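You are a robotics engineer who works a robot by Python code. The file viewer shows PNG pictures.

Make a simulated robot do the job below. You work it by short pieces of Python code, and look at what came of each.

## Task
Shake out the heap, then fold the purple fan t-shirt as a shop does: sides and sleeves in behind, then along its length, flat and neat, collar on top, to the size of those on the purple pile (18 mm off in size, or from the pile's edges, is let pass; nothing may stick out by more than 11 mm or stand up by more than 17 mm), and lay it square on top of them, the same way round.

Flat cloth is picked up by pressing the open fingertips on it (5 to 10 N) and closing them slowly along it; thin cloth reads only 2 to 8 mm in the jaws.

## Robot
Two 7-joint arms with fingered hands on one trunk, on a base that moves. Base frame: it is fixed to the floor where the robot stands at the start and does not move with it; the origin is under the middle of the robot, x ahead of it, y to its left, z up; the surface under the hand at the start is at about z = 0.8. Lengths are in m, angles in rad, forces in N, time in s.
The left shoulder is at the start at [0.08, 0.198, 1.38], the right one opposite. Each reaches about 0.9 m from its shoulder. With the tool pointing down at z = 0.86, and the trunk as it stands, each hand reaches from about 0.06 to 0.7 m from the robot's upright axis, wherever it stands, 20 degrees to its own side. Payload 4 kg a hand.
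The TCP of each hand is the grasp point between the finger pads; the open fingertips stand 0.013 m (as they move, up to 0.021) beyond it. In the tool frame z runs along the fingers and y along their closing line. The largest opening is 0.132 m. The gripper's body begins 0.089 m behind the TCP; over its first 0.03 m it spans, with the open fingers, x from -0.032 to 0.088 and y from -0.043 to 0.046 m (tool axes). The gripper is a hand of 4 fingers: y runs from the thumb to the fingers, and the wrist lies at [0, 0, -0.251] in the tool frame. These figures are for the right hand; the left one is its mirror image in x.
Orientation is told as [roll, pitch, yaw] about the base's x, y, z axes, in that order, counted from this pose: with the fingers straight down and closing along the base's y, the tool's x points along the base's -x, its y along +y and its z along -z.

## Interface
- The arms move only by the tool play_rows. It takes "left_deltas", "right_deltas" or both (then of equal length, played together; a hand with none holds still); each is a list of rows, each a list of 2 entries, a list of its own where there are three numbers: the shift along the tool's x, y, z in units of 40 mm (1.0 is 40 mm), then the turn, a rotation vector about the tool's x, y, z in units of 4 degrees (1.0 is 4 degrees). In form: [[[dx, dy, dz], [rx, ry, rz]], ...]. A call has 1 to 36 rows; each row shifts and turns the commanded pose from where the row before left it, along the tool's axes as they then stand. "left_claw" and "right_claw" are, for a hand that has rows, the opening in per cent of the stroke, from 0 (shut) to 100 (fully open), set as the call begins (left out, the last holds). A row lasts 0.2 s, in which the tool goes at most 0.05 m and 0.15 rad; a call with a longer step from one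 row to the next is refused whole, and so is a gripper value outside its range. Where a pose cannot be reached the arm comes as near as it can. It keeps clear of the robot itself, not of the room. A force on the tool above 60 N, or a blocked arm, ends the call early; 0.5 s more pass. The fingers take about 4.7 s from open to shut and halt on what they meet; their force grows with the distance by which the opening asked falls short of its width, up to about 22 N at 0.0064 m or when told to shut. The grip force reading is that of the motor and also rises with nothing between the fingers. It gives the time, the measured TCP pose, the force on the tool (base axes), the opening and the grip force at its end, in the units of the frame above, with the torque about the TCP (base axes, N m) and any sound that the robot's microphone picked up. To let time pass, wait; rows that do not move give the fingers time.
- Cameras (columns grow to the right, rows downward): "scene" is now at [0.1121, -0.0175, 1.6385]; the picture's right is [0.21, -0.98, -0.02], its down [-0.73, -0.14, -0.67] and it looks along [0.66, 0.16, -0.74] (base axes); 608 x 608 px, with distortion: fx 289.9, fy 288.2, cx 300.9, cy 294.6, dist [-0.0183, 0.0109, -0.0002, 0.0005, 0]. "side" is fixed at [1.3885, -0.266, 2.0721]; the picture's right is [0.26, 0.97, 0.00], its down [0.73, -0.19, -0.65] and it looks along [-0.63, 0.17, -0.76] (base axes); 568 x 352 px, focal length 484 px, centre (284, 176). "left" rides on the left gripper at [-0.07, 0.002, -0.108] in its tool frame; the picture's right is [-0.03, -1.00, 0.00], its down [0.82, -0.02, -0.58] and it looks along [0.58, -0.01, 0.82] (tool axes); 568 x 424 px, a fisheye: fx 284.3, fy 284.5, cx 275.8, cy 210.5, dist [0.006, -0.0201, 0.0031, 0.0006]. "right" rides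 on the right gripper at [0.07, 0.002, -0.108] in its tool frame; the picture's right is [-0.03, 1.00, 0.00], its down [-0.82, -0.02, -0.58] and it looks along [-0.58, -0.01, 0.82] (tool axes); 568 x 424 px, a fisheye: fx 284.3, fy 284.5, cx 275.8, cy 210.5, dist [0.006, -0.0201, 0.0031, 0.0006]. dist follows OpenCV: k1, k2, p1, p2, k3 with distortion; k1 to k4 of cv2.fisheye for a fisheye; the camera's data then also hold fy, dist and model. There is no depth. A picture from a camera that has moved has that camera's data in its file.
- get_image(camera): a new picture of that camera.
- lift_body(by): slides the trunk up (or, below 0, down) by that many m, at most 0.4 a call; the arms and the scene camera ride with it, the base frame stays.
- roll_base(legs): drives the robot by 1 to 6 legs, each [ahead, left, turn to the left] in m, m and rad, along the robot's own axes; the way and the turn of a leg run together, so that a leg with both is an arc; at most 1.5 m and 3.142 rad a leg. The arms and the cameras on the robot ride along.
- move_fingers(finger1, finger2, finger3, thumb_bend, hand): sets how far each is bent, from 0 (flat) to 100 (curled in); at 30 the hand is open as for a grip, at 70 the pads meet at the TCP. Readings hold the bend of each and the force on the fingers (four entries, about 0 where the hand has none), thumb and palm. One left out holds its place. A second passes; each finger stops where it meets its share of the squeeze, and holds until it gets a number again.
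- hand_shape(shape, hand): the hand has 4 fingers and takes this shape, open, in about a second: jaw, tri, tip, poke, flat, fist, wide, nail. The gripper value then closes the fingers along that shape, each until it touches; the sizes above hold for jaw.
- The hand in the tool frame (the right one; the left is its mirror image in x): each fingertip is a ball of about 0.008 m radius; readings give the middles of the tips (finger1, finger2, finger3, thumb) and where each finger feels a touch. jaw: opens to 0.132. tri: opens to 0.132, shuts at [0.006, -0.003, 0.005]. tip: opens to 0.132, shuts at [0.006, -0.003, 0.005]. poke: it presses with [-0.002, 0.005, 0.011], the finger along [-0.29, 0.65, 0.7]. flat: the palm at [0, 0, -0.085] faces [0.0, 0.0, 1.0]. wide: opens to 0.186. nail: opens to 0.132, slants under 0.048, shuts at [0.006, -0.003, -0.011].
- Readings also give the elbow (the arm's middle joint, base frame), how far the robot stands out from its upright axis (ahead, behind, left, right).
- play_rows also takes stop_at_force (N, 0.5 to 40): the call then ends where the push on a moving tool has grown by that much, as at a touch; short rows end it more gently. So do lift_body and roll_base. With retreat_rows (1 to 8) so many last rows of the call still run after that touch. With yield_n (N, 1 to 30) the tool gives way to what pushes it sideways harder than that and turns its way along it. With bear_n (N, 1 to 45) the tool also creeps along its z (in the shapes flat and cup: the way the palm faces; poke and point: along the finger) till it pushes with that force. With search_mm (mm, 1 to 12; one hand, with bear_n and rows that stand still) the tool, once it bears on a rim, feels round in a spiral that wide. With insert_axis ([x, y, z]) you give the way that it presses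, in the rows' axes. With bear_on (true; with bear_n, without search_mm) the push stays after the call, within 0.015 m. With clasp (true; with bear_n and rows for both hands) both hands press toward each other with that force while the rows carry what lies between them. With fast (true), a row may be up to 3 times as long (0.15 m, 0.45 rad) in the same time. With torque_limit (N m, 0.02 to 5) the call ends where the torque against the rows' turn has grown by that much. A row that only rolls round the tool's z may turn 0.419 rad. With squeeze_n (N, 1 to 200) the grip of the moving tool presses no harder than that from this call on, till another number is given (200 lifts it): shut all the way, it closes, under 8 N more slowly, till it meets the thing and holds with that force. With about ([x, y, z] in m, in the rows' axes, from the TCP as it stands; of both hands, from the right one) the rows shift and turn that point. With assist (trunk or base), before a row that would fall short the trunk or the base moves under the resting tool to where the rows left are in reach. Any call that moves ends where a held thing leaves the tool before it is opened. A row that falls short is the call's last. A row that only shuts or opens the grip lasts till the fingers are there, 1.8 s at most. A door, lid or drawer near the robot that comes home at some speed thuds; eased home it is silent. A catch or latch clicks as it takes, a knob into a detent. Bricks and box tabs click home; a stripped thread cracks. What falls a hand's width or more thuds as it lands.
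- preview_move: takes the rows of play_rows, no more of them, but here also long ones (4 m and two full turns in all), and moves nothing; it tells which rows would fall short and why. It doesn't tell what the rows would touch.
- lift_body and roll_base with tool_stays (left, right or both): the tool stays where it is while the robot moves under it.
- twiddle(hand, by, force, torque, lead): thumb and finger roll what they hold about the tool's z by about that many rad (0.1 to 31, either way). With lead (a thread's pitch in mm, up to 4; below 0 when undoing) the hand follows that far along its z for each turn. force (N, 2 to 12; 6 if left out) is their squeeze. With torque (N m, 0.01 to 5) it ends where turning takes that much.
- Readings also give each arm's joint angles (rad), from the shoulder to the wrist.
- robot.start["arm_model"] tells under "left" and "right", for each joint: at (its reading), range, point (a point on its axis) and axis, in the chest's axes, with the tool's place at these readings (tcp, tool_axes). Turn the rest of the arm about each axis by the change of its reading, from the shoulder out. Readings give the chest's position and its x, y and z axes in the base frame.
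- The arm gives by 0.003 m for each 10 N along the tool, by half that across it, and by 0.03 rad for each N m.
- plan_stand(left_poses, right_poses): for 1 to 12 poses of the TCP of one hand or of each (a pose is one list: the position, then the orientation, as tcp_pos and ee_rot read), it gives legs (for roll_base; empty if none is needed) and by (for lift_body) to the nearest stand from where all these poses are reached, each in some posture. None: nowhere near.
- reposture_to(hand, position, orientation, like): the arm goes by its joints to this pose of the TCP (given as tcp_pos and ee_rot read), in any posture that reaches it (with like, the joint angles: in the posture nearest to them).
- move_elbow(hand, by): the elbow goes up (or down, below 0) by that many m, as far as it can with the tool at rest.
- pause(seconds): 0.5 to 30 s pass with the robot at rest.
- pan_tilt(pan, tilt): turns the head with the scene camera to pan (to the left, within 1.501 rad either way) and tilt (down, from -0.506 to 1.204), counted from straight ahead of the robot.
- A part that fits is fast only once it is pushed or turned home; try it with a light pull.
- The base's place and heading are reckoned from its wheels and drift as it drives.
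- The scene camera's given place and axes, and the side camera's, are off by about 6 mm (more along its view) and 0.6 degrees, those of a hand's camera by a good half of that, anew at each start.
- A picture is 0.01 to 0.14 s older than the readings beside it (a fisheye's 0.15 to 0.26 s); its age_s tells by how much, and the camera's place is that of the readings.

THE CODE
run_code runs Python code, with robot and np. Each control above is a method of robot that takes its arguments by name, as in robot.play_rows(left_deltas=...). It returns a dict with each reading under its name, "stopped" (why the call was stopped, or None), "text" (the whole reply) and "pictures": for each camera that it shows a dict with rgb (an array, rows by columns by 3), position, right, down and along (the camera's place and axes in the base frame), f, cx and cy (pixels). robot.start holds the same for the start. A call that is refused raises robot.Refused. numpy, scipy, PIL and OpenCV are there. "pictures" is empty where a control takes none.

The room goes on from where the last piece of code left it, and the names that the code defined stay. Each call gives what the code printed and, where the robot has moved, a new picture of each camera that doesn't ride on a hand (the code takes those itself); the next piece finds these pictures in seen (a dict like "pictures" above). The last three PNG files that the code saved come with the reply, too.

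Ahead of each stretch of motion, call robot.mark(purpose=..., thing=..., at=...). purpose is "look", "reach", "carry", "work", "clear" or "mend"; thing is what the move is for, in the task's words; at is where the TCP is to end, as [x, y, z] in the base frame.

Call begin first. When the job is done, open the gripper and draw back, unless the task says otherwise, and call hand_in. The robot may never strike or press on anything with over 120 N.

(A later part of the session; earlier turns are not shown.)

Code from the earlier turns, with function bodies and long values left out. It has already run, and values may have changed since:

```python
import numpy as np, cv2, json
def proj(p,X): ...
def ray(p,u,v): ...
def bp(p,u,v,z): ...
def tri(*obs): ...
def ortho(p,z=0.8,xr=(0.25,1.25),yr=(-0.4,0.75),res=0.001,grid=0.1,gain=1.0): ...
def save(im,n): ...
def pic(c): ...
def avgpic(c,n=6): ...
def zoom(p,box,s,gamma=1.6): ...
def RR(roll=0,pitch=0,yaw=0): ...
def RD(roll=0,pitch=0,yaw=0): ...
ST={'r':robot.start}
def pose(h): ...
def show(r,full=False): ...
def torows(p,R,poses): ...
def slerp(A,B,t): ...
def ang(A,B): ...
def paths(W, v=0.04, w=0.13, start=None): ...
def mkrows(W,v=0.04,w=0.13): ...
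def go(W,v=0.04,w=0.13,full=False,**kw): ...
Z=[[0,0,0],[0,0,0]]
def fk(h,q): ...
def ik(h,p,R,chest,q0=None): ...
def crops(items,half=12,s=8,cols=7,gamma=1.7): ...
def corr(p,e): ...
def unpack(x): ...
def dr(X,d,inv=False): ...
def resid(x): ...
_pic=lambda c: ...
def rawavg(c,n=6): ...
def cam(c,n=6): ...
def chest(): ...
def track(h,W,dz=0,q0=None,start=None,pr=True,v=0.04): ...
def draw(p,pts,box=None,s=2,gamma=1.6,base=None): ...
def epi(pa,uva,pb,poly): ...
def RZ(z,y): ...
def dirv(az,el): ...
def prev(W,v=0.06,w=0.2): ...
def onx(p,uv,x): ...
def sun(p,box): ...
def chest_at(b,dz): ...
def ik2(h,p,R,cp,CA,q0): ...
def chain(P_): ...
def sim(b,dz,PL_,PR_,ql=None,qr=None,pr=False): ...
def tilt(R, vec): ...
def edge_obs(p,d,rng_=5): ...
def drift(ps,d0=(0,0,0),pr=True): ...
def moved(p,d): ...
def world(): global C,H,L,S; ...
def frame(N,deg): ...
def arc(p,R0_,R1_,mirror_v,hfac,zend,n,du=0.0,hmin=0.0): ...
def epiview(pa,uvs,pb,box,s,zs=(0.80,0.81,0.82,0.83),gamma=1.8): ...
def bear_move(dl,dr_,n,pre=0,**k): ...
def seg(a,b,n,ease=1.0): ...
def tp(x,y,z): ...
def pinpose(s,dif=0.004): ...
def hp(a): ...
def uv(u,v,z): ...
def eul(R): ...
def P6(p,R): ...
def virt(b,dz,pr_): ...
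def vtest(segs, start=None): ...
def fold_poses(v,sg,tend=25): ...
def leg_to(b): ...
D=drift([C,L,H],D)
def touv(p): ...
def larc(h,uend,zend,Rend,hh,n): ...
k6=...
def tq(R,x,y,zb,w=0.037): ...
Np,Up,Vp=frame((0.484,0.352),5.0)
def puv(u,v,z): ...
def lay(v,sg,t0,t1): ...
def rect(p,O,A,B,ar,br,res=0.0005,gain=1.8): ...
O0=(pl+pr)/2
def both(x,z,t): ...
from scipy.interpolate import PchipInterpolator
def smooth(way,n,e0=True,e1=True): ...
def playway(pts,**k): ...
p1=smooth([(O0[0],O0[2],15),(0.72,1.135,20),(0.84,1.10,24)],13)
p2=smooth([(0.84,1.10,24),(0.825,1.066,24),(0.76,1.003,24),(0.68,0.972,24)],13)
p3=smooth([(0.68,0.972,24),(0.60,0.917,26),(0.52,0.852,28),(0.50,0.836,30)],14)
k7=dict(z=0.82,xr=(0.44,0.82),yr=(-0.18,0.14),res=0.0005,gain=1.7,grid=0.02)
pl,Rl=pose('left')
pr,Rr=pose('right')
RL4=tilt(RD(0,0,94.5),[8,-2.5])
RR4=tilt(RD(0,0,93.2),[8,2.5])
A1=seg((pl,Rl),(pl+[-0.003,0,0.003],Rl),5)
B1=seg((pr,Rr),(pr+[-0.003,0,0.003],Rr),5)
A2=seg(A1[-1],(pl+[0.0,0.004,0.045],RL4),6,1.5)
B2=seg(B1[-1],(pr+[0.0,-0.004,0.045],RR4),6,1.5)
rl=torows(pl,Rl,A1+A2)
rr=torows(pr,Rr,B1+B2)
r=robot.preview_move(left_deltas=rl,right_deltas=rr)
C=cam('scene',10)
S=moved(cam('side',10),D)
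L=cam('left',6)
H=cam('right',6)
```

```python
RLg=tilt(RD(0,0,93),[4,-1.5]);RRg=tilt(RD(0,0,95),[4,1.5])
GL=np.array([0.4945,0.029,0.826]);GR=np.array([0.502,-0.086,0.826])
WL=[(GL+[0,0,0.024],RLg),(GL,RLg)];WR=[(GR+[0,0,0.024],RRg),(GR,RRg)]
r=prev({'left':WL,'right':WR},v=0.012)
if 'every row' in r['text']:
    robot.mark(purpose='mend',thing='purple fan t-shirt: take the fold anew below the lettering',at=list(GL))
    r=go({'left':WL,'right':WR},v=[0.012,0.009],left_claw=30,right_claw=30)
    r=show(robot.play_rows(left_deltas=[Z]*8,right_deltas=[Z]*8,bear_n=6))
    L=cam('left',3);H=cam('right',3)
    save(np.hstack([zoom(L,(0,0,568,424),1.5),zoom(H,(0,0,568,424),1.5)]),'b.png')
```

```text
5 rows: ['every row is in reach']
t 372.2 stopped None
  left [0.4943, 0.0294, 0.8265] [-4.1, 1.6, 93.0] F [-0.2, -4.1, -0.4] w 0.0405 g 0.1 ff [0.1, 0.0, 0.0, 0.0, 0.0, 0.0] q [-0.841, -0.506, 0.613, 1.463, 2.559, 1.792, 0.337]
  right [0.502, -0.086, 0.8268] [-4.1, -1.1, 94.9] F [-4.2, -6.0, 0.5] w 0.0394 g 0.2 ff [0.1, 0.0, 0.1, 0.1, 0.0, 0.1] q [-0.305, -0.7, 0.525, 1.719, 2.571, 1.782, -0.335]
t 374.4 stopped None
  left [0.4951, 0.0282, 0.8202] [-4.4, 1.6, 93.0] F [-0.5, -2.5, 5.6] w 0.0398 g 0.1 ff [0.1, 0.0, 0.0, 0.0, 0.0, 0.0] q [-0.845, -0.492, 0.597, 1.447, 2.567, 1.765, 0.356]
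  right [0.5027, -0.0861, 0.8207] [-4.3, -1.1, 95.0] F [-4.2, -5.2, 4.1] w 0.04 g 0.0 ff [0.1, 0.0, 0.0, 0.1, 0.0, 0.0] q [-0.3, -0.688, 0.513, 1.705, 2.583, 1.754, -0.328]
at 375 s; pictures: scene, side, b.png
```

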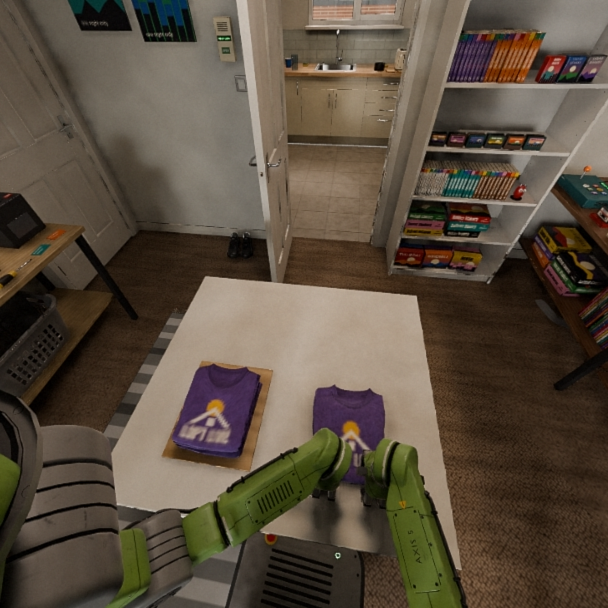

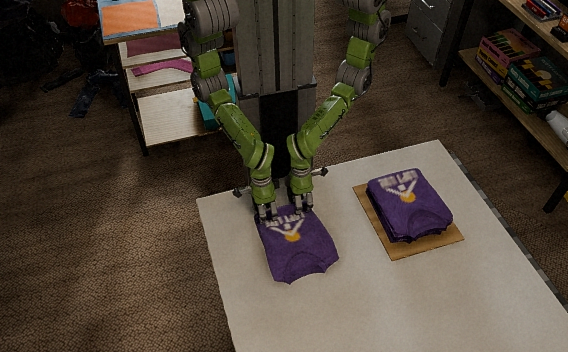

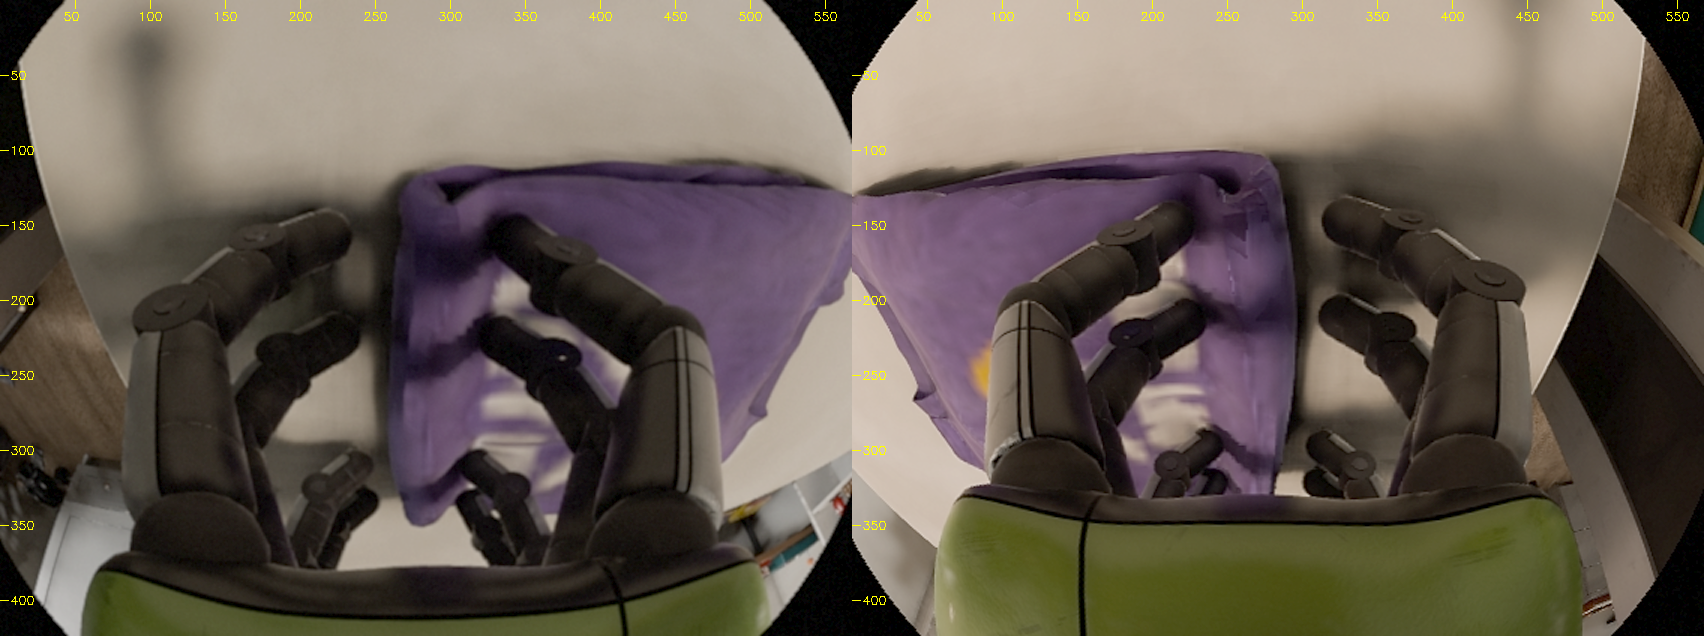

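```python
r=show(robot.play_rows(left_deltas=[Z]*9,right_deltas=[Z]*9,bear_n=6,left_claw=0,right_claw=0))
print(r['left_fingertips'],r['right_fingertips'])
world()
save(np.hstack([zoom(L,(0,0,568,424),1.5),zoom(H,(0,0,568,424),1.5)]),'b.png')
save(np.hstack([ortho(C,**k7),ortho(S,**k7)]),'a.png')
save(np.hstack([zoom(L,(180,90,370,370),3.2,2.2),zoom(H,(180,90,370,370),3.2,2.2)]),'c.png')
```

```text
t 379.7 stopped None
  left [0.4953, 0.0271, 0.8208] [-4.3, 1.8, 93.0] F [-1.4, -4.1, 6.2] w 0.007 g 22.0 ff [0.0, 0.1, 0.0, 0.1, 0.0, 0.0] q [-0.843, -0.49, 0.597, 1.445, 2.569, 1.766, 0.353]
  right [0.5024, -0.086, 0.8222] [-4.3, -1.1, 95.0] F [-4.2, -4.7, 5.0] w 0.0038 g 22.4 ff [0.0, 0.1, 0.0, 0.0, 0.0, 0.1] q [-0.302, -0.689, 0.515, 1.709, 2.58, 1.761, -0.33]
[[-0.0184, 0.0036, 0.0051], [0.0187, 0.0039, 0.0054], [0.0178, -0.0126, 0.0045], [-0.0192, -0.0147, 0.0053]] [[0.0168, 0.0067, 0.0049], [-0.0178, 0.0058, 0.0047], [-0.0176, -0.0117, 0.0057], [0.018, -0.0119, 0.0049]]
at 380 s; pictures: scene, side, b.png, a.png, c.png
```

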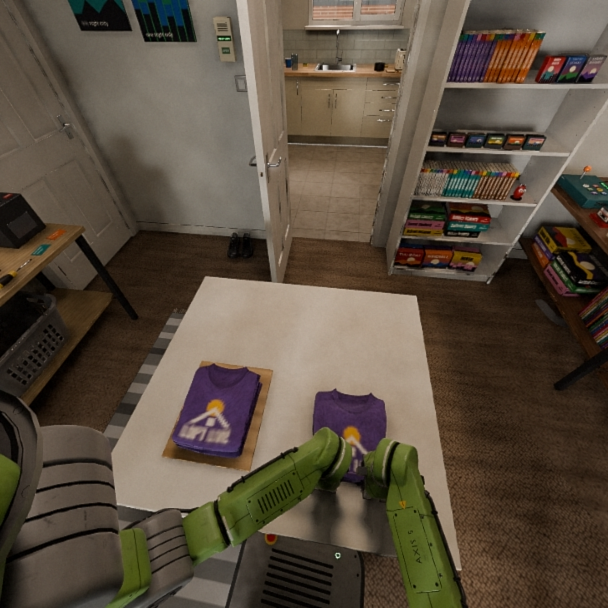

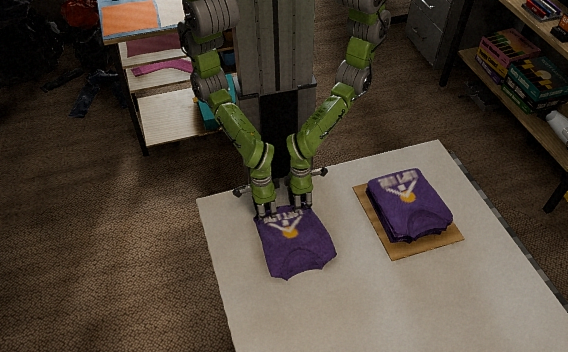

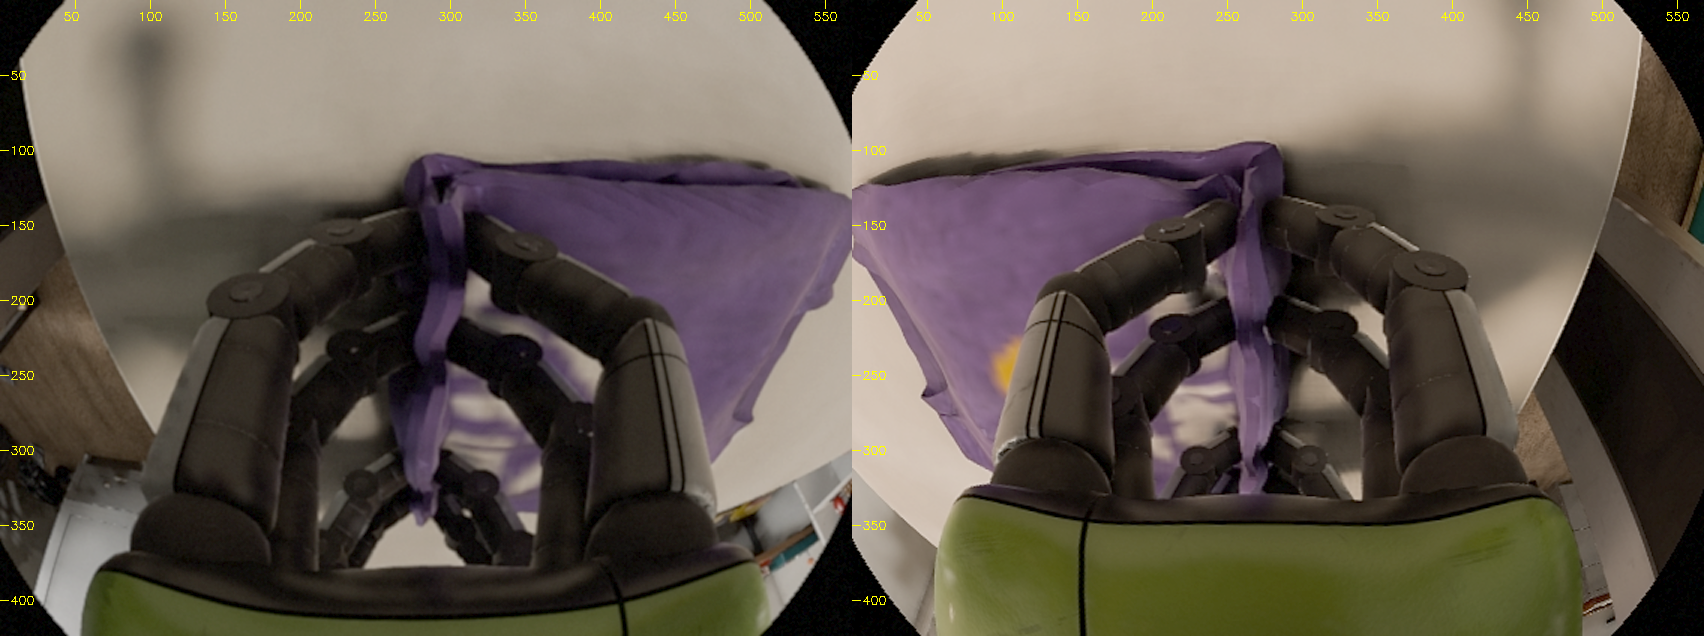

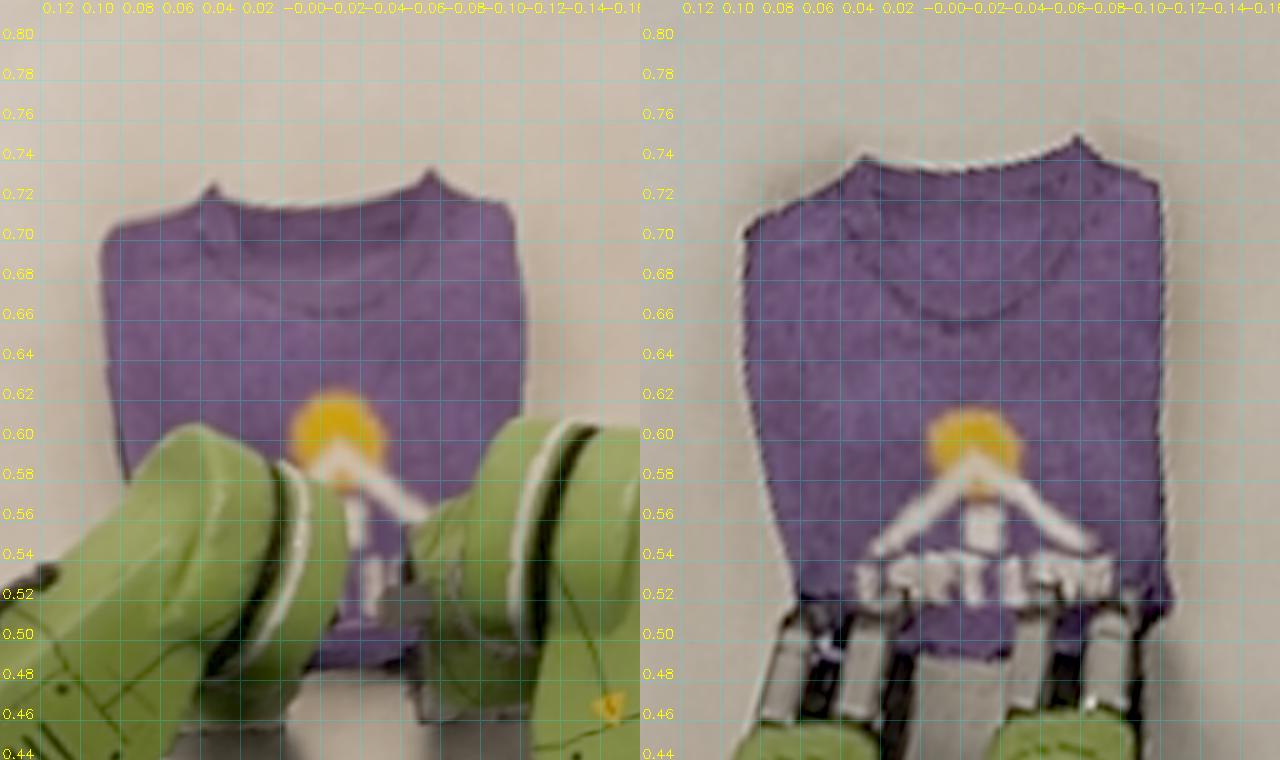

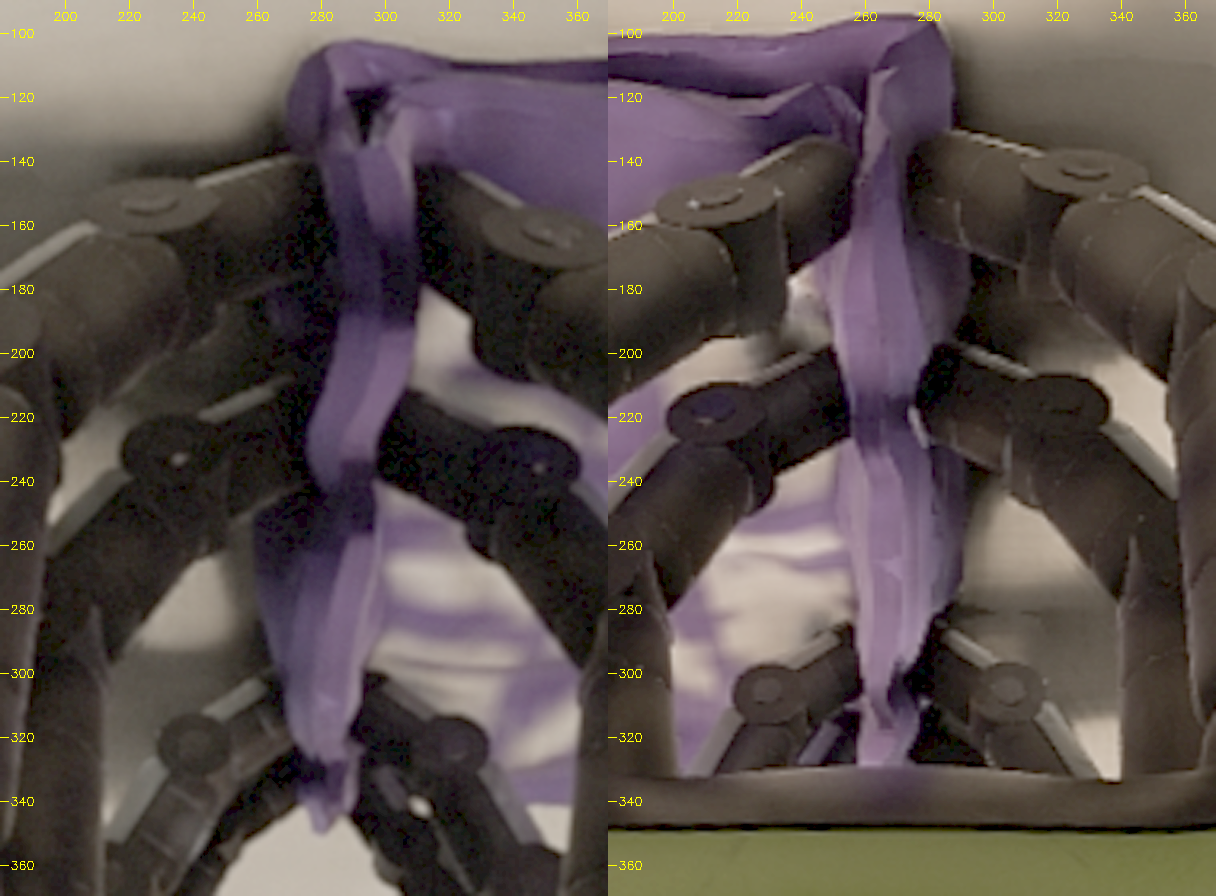

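```python
pl,Rl=pose('left');pr,Rr=pose('right')
O0=(pl+pr)/2;half=np.linalg.norm((pl-pr)[:2])/2;Bh=(pl-pr)*[1,1,0]/(2*half);Fh=np.cross(Bh,[0,0,1.]);print(O0,half,Fh)
YL,YR=93.0,95.0
def both(x,z,t,ln=2.0):
    c=O0+Fh*(x-O0[0]);c[2]=z
    return (c+Bh*half,tilt(RD(0,0,YL),Fh[:2]*t-Bh[:2]*ln)),(c-Bh*half,tilt(RD(0,0,YR),Fh[:2]*t+Bh[:2]*ln))
robot.mark(purpose='carry',thing='purple fan t-shirt, folded, to the pile',at=[0.64,0.04,1.15])
p1=smooth([(O0[0],O0[2],4.3,1.5),(O0[0]+0.004,0.85,5,2),(0.54,0.95,8,5),(0.60,1.05,11,7),(0.63,1.15,15,7)],26)
r=playway(p1)
C=cam('scene',6);S=moved(cam('side',12),D);L=cam('left',3);H=cam('right',3)
save(np.hstack([zoom(L,(0,0,568,424),1.5),zoom(H,(0,0,568,424),1.5)]),'b.png')
save(np.hstack([zoom(C,(270,320,450,520),4),cv2.resize(zoom(S,(220,110,370,260),6),(800,800))]),'c.png')
pl,Rl=pose('left');pr,Rr=pose('right')
O=(pl+Rl[:,2]*0.005+pr+Rr[:,2]*0.005)/2
ims=[rect(S,O+Fh*d,np.array([0,0,-1.])*np.cos(a)+Fh*np.sin(a),Bh,(-0.04,0.28),(-0.12,0.12)) for d,a in ((0.005,0.0),(0.005,0.05))]
ims.append(rect(S,puv(0,0,0.861),Up,Vp,(-0.04,0.28),(-0.12,0.12)))
save(np.hstack(ims),'a.png')
```

```text
[ 0.4989 -0.0294  0.8215] 0.05666131837506077 [ 0.998   0.0627 -0.    ]
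t 386.2 stopped None
  left [0.6288, 0.0352, 1.146] [-14.7, 6.4, 91.8] F [0.1, -3.5, -0.7] w 0.007 g 22.3 ff [0.0, 0.0, 0.0, 0.0, 0.0, 0.0] q [-0.571, -0.557, 1.489, 1.346, 2.005, 2.637, -0.496]
  right [0.6346, -0.0762, 1.1469] [-15.0, -6.4, 95.8] F [-4.9, -5.3, -1.3] w 0.0038 g 21.9 ff [0.0, 0.0, 0.0, 0.0, 0.0, 0.0] q [-0.178, -0.731, 1.534, 1.499, 2.016, 2.758, -1.072]
at 392 s; pictures: scene, side, b.png, c.png, a.png
```

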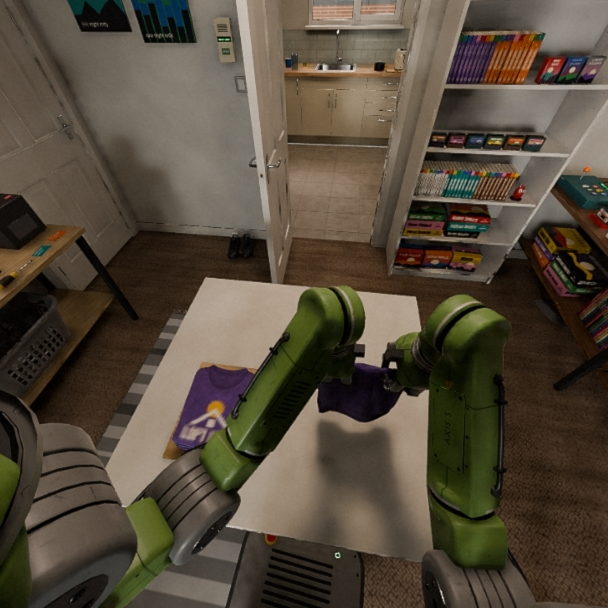

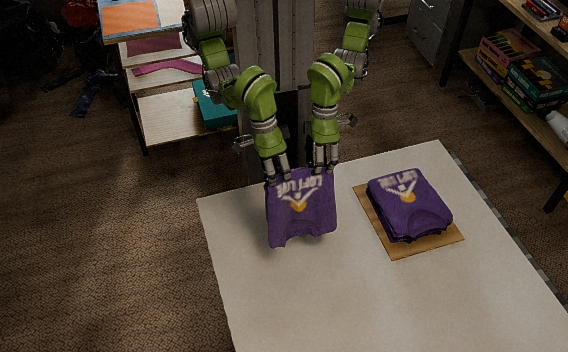

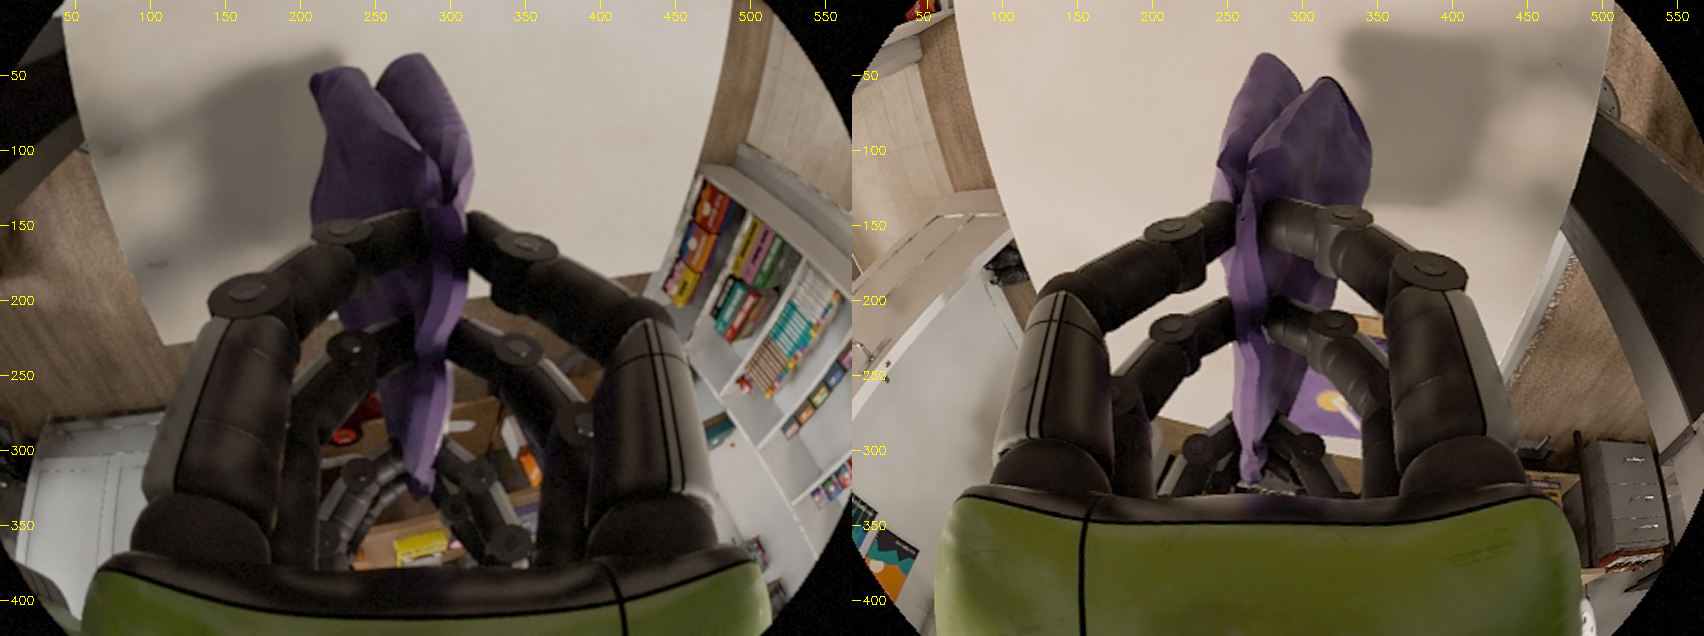

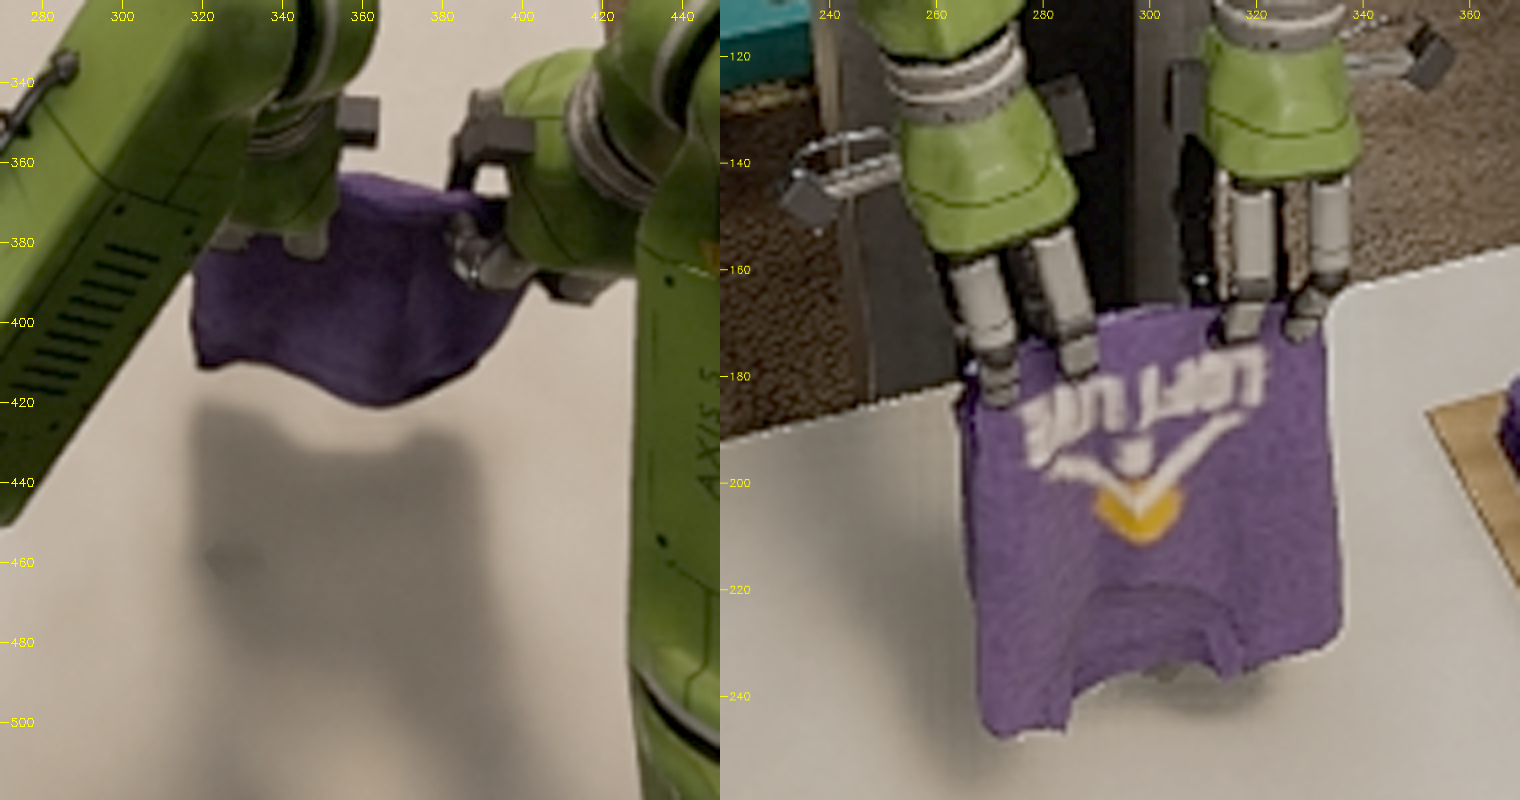

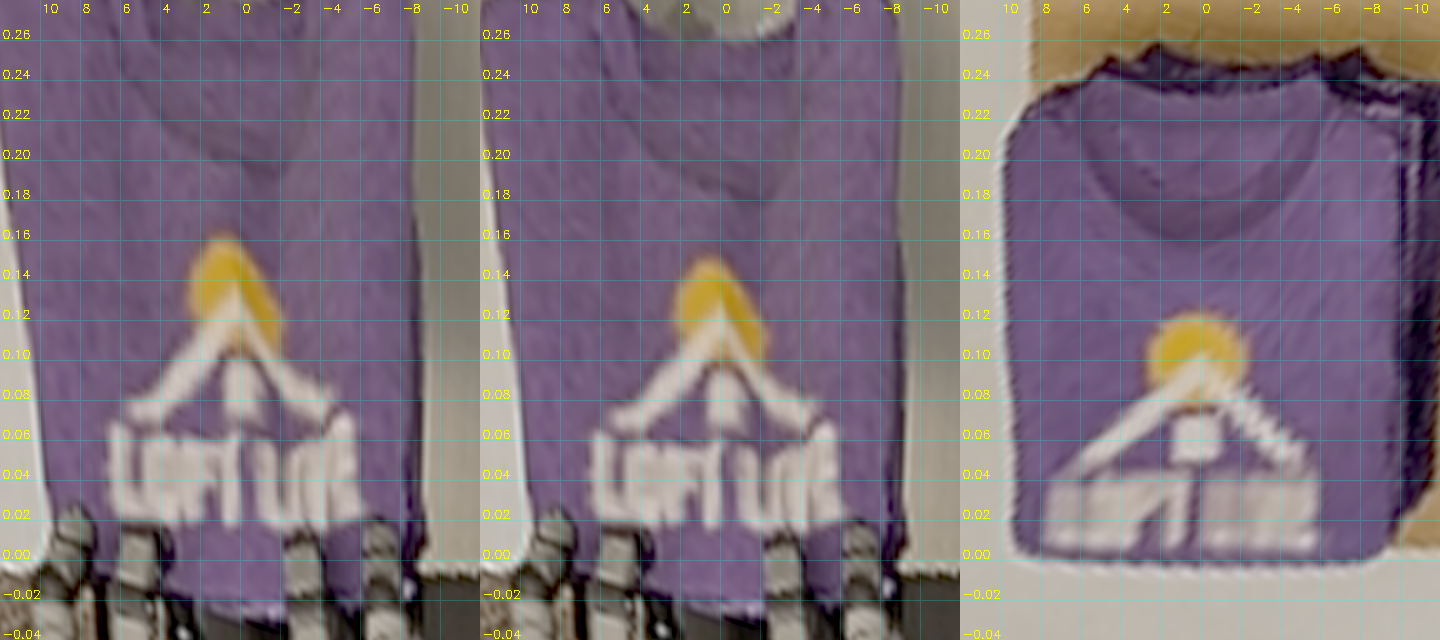

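```python
C=cam('scene',12);S=moved(cam('side',16),D);L=cam('left',8);H=cam('right',8)
save(np.hstack([zoom(L,(190,20,350,350),3.0,2.2),zoom(H,(200,20,360,350),3.0,2.2)]),'b.png')
save(np.hstack([zoom(C,(305,345,425,465),7,2.2),cv2.resize(zoom(S,(250,155,350,255),8,2),(840,840))]),'c.png')
ims=[]
for dz in (0.004,0.009,0.014,0.019):
    k3=dict(z=O[2]+dz,xr=(O[0]-0.04,O[0]+0.04),yr=(O[1]-0.06,O[1]+0.06),res=0.00025,gain=2,grid=0.01)
    ims.append(np.hstack([ortho(L,**k3),ortho(H,**k3),ortho(C,**k3)]))
save(np.vstack(ims),'a.png');print(O)
```

```text
[ 0.633  -0.0204  1.1416]
at 405 s; pictures: b.png, c.png, a.png
```

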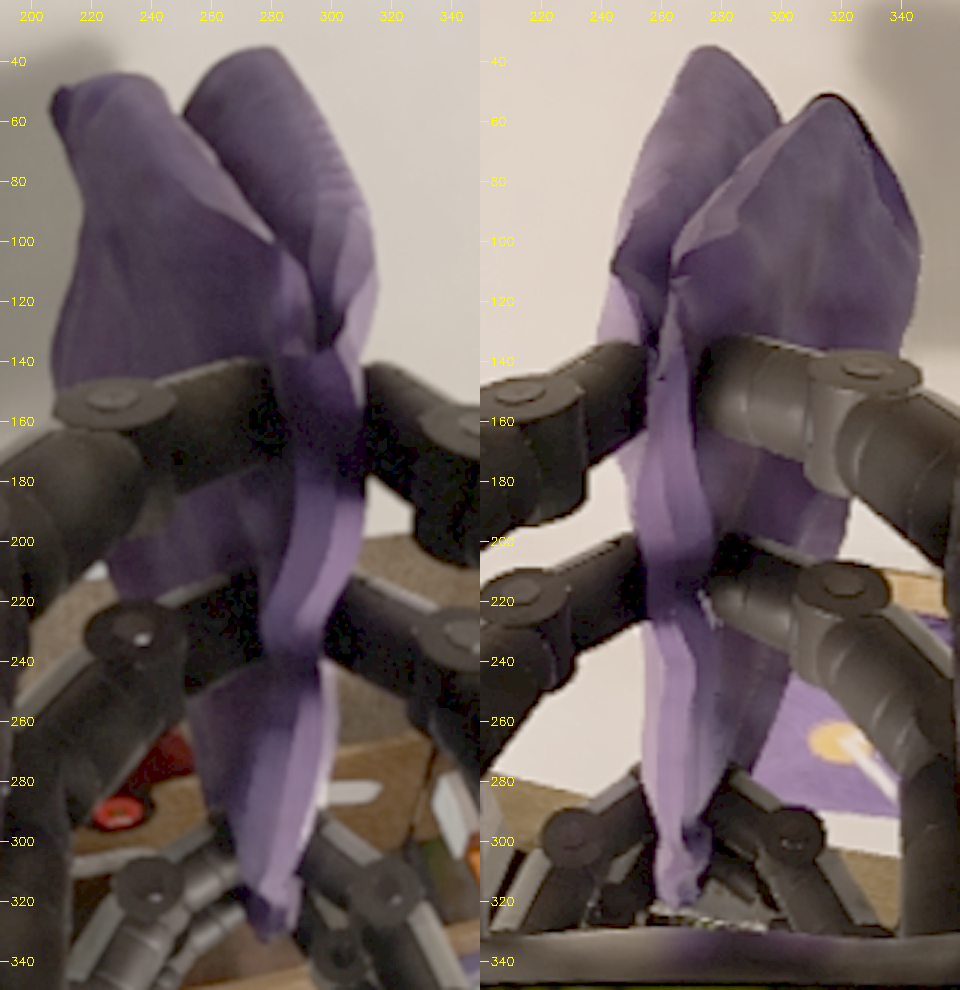

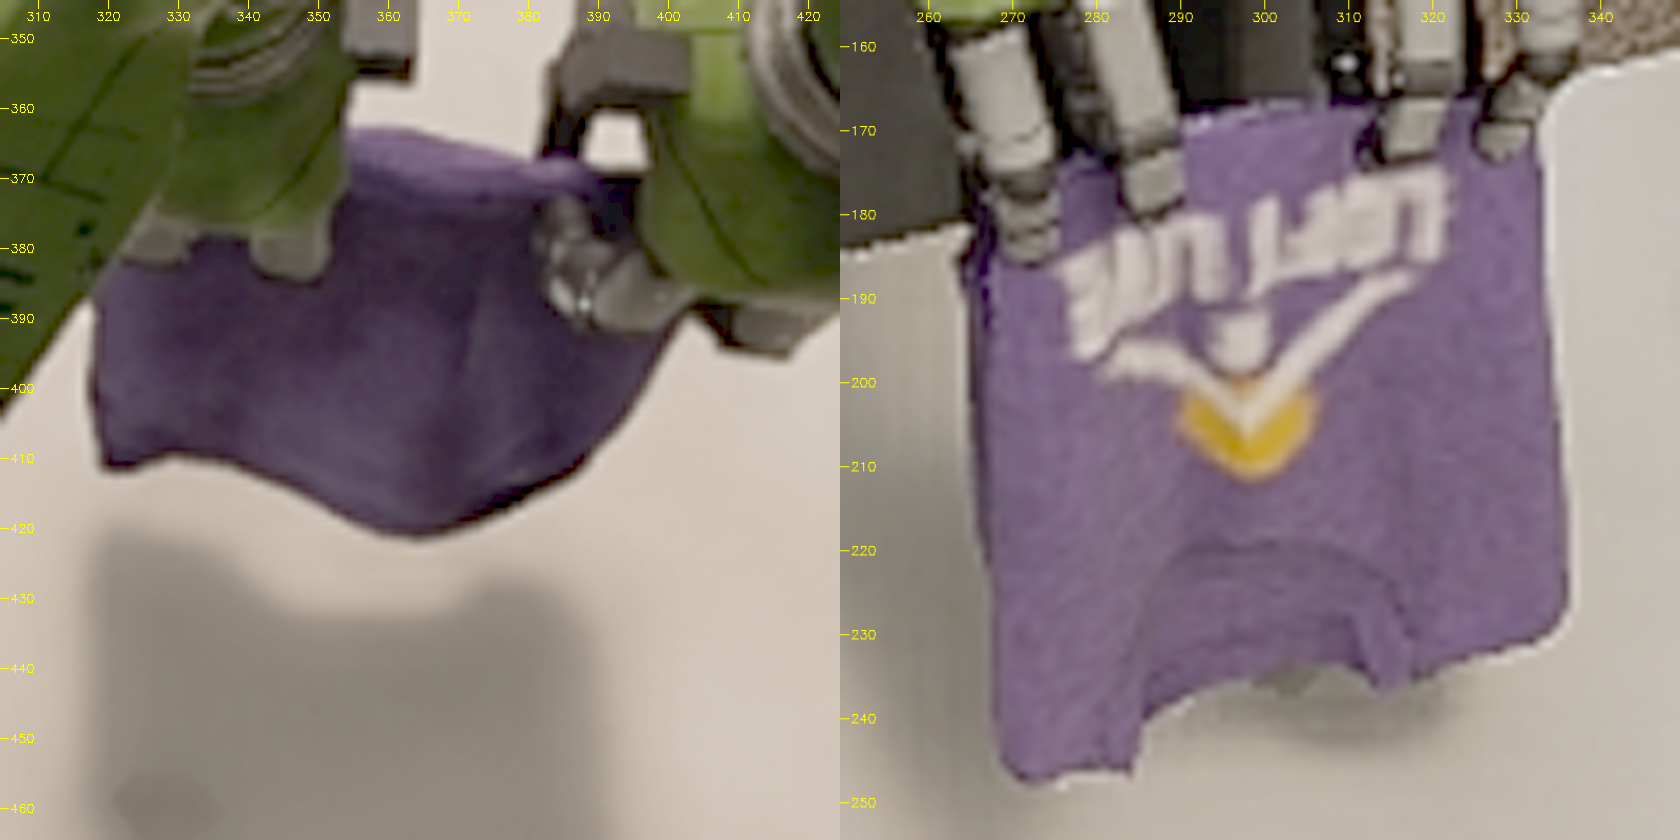

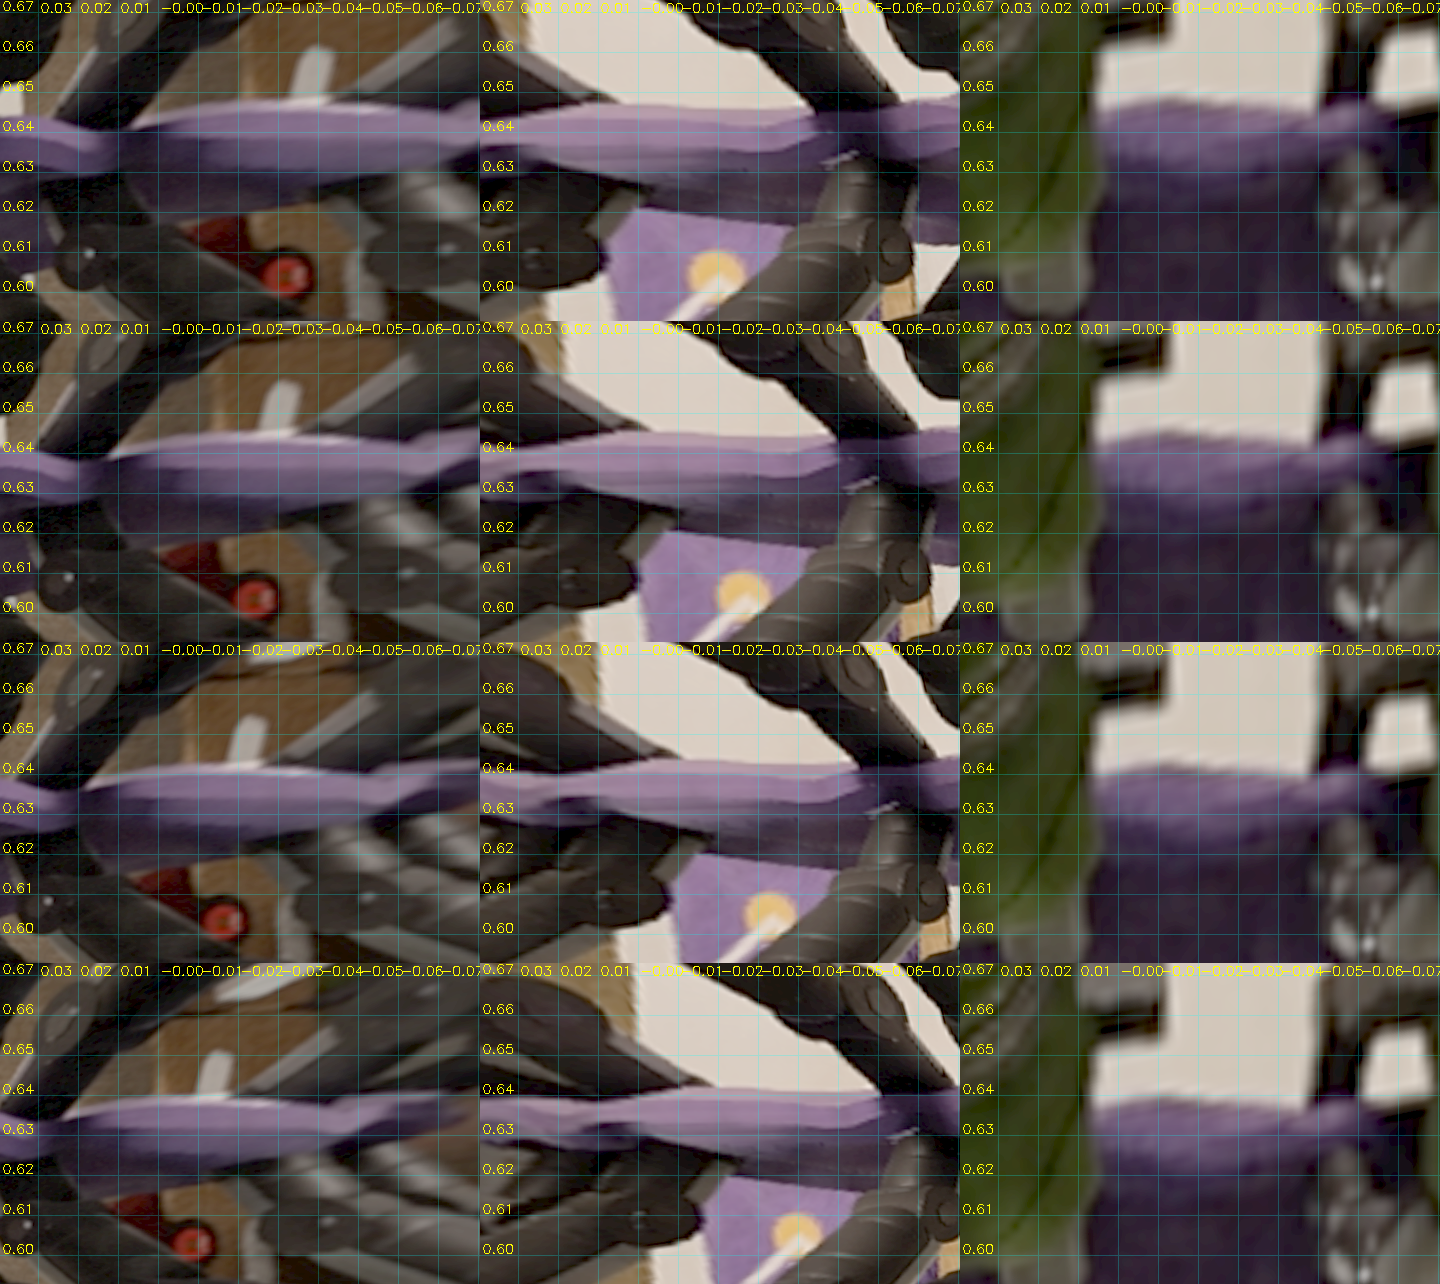

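```python
for n,(u,v),dz in [('L corner',(336,228),0.222),('R corner',(269,245),0.222),('L neck',(315.5,236.5),0.245),('R neck',(284,247),0.245),('L mid',(335,200),0.12),('R mid',(267,215),0.12),('L top',(333,175),0.03),('R top',(265.5,190),0.03)]:
    print(n,bp(S,u,v,O[2]-dz).round(4))
```

```text
L corner [0.6785 0.0864 0.9196]
R corner [ 0.6859 -0.1127  0.9196]
L neck [0.6774 0.0267 0.8966]
R neck [ 0.6888 -0.0701  0.8966]
L mid [0.6538 0.0824 1.0216]
R mid [ 0.6564 -0.1092  1.0216]
L top [0.638  0.074  1.1116]
R top [ 0.6429 -0.108   1.1116]
at 405 s; pictures: none, as the robot has not moved
```

```python
pl,Rl=pose('left');pr,Rr=pose('right')
def chk(pts):
    W=[both(*a) for a in pts]
    r=robot.preview_move(left_deltas=torows(*pose('left'),[a for a,b in W]),right_deltas=torows(*pose('right'),[b for a,b in W]))
    return [l[:200] for l in r['text'].split('\n') if 'fingertips' not in l]
for x0 in (0.40,0.43,0.46):
    for t in (5,15):
        pts=[(0.55,1.12,15,3),(x0,1.08,t+5,2),(x0+0.02,1.04,t,2),(x0+0.08,0.99,t/2,2),(x0+0.16,0.94,0,2),(x0+0.25,0.86,-10,2),(x0+0.27,0.835,-15,2)]
        print(x0,t,chk(pts))
print(ST['r']['trunk travel left (down, up)'])
```

```text
0.4 5 ['right hand would fall short: row 2 (row 2: joint 2, 4 at its end (1 is at the shoulder); short by 0.014 m and 0.0 rad; another posture of the arm reaches the last pose; with assist the robot looks for']
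0.4 15 ['right hand would fall short: row 2 (row 2: joint 2, 4 at its end (1 is at the shoulder); short by 0.05 m and 0.017 rad; another posture of the arm reaches the last pose; with assist the robot looks fo']
0.43 5 ['every row is in reach']
0.43 15 ['right hand would fall short: row 2 (row 2: joint 2, 4 at its end (1 is at the shoulder); short by 0.021 m and 0.017 rad; another posture of the arm reaches the last pose; with assist the robot looks f']
0.46 5 ['every row is in reach']
0.46 15 ['every row is in reach']
[-0.835, 0.005]
at 405 s; pictures: scene, side
```

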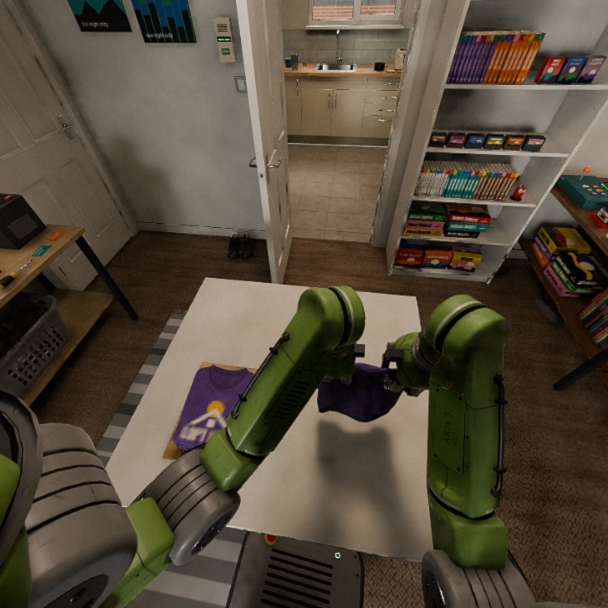

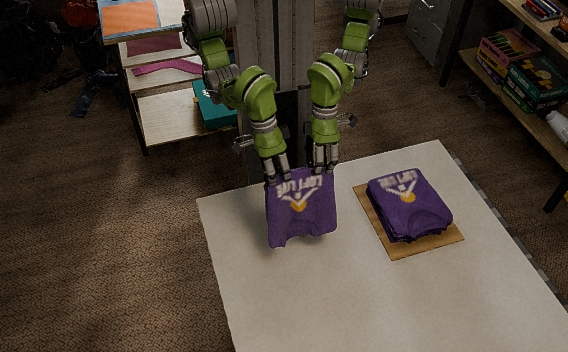

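```python
cb=ST['r']['robot x, y, heading'];print(cb)
pts=[(0.42,1.12,12,3),(0.32,1.07,4,2),(0.305,1.035,2,2),(0.42,1.02,0,2),(0.50,0.965,0,2),(0.58,0.895,0,2),(0.65,0.832,0,2),(0.65,0.88,0,2)]
W=[both(*a) for a in pts]
for bx in (0.06,0.08,0.10):
    print(bx,vtest([((bx,cb[1],cb[2]),0,[a for a,b in W],[b for a,b in W])]))
```

```text
[0.2115, 0.0664, -0.004]
0.06 ['every row is in reach']
0.08 ['every row is in reach']
0.1 ['every row is in reach']
at 405 s; pictures: scene, side
```

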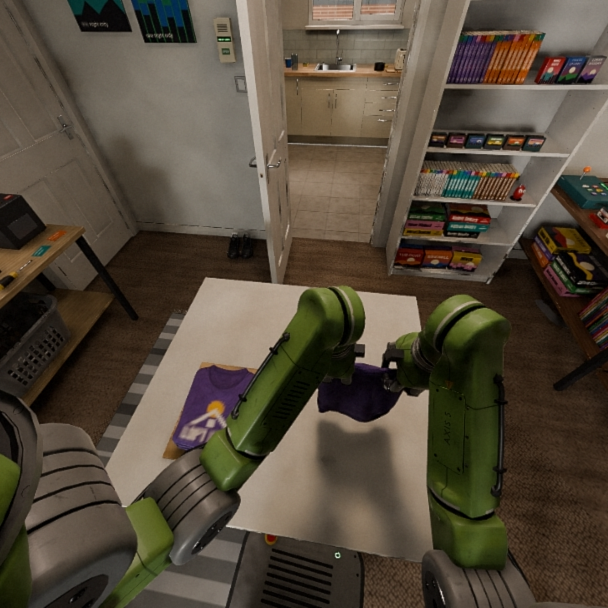

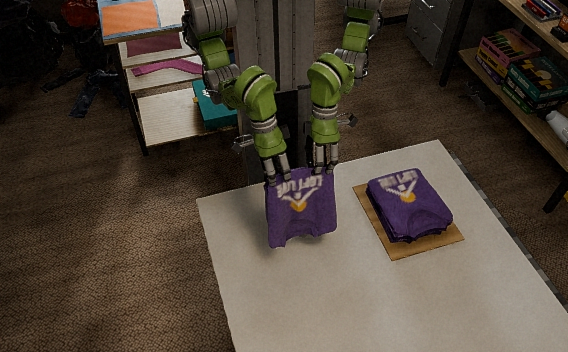

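```python
robot.mark(purpose='mend',thing='purple fan t-shirt: lay it chest down to tighten the side folds',at=[0.65,0.03,0.832])
r=show(robot.roll_base(legs=[[-0.12,0,0]]));print(r['robot x, y, heading'])
pl,Rl=pose('left');pr,Rr=pose('right');c=(pl+pr)/2;print(c)
O0=np.array([c[0],c[1],0.]); 
p1=smooth([(c[0],c[2],15,7),(0.40,1.12,10,2),(0.325,1.085,4,1),(0.305,1.04,2,1)],13)
p2=smooth([(0.305,1.04,2,1),(0.36,1.033,1,1),(0.43,1.018,0,1),(0.50,0.967,0,1),(0.58,0.897,0,1),(0.65,0.832,0,1)],22)
r=playway(np.vstack([p1,p2]))
world()
save(np.hstack([zoom(L,(0,0,568,424),1.5),zoom(H,(0,0,568,424),1.5)]),'b.png')
save(np.hstack([ortho(C,**k6),ortho(S,**k6)]),'a.png')
```

```text
t 406.9 stopped None
  left [0.5059, 0.0365, 1.147] [-14.8, 6.4, 91.9] F [0.2, -4.8, -0.2] w 0.007 g 21.7 ff [0.0, 0.1, 0.0, 0.0, 0.0, 0.1] q [-0.571, -0.557, 1.487, 1.344, 2.005, 2.637, -0.496]
  right [0.5118, -0.0748, 1.1486] [-15.2, -6.4, 95.9] F [-2.6, -4.0, 0.7] w 0.0038 g 22.2 ff [0.0, 0.0, 0.0, 0.1, 0.0, 0.0] q [-0.178, -0.731, 1.536, 1.496, 2.016, 2.759, -1.073]
[0.0862, 0.07, -0.002]
[ 0.5089 -0.0192  1.1478]
right hand would fall short: row 8 (row 8: joint 2, 6 at its end (1 is at the shoulder); short by 0.026 m and 0.035 rad; another posture of the arm reaches the last pose; with assist the robot looks for a place from which the rows are in reach)
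left fingertips at the last pose, as now bent (base frame): [[0.643, 0.063, 0.826], [0.645, 0.027, 0.827], [0.662, 0.028, 0.827], [0.662, 0.065, 0.826]]
right fingertips at the last pose, as now bent (base frame): [[0.65, -0.086, 0.826], [0.648, -0.05, 0.827], [0.665, -0.048, 0.827], [0.669, -0.084, 0.826]]
at 411 s; pictures: scene, side, b.png, a.png
```

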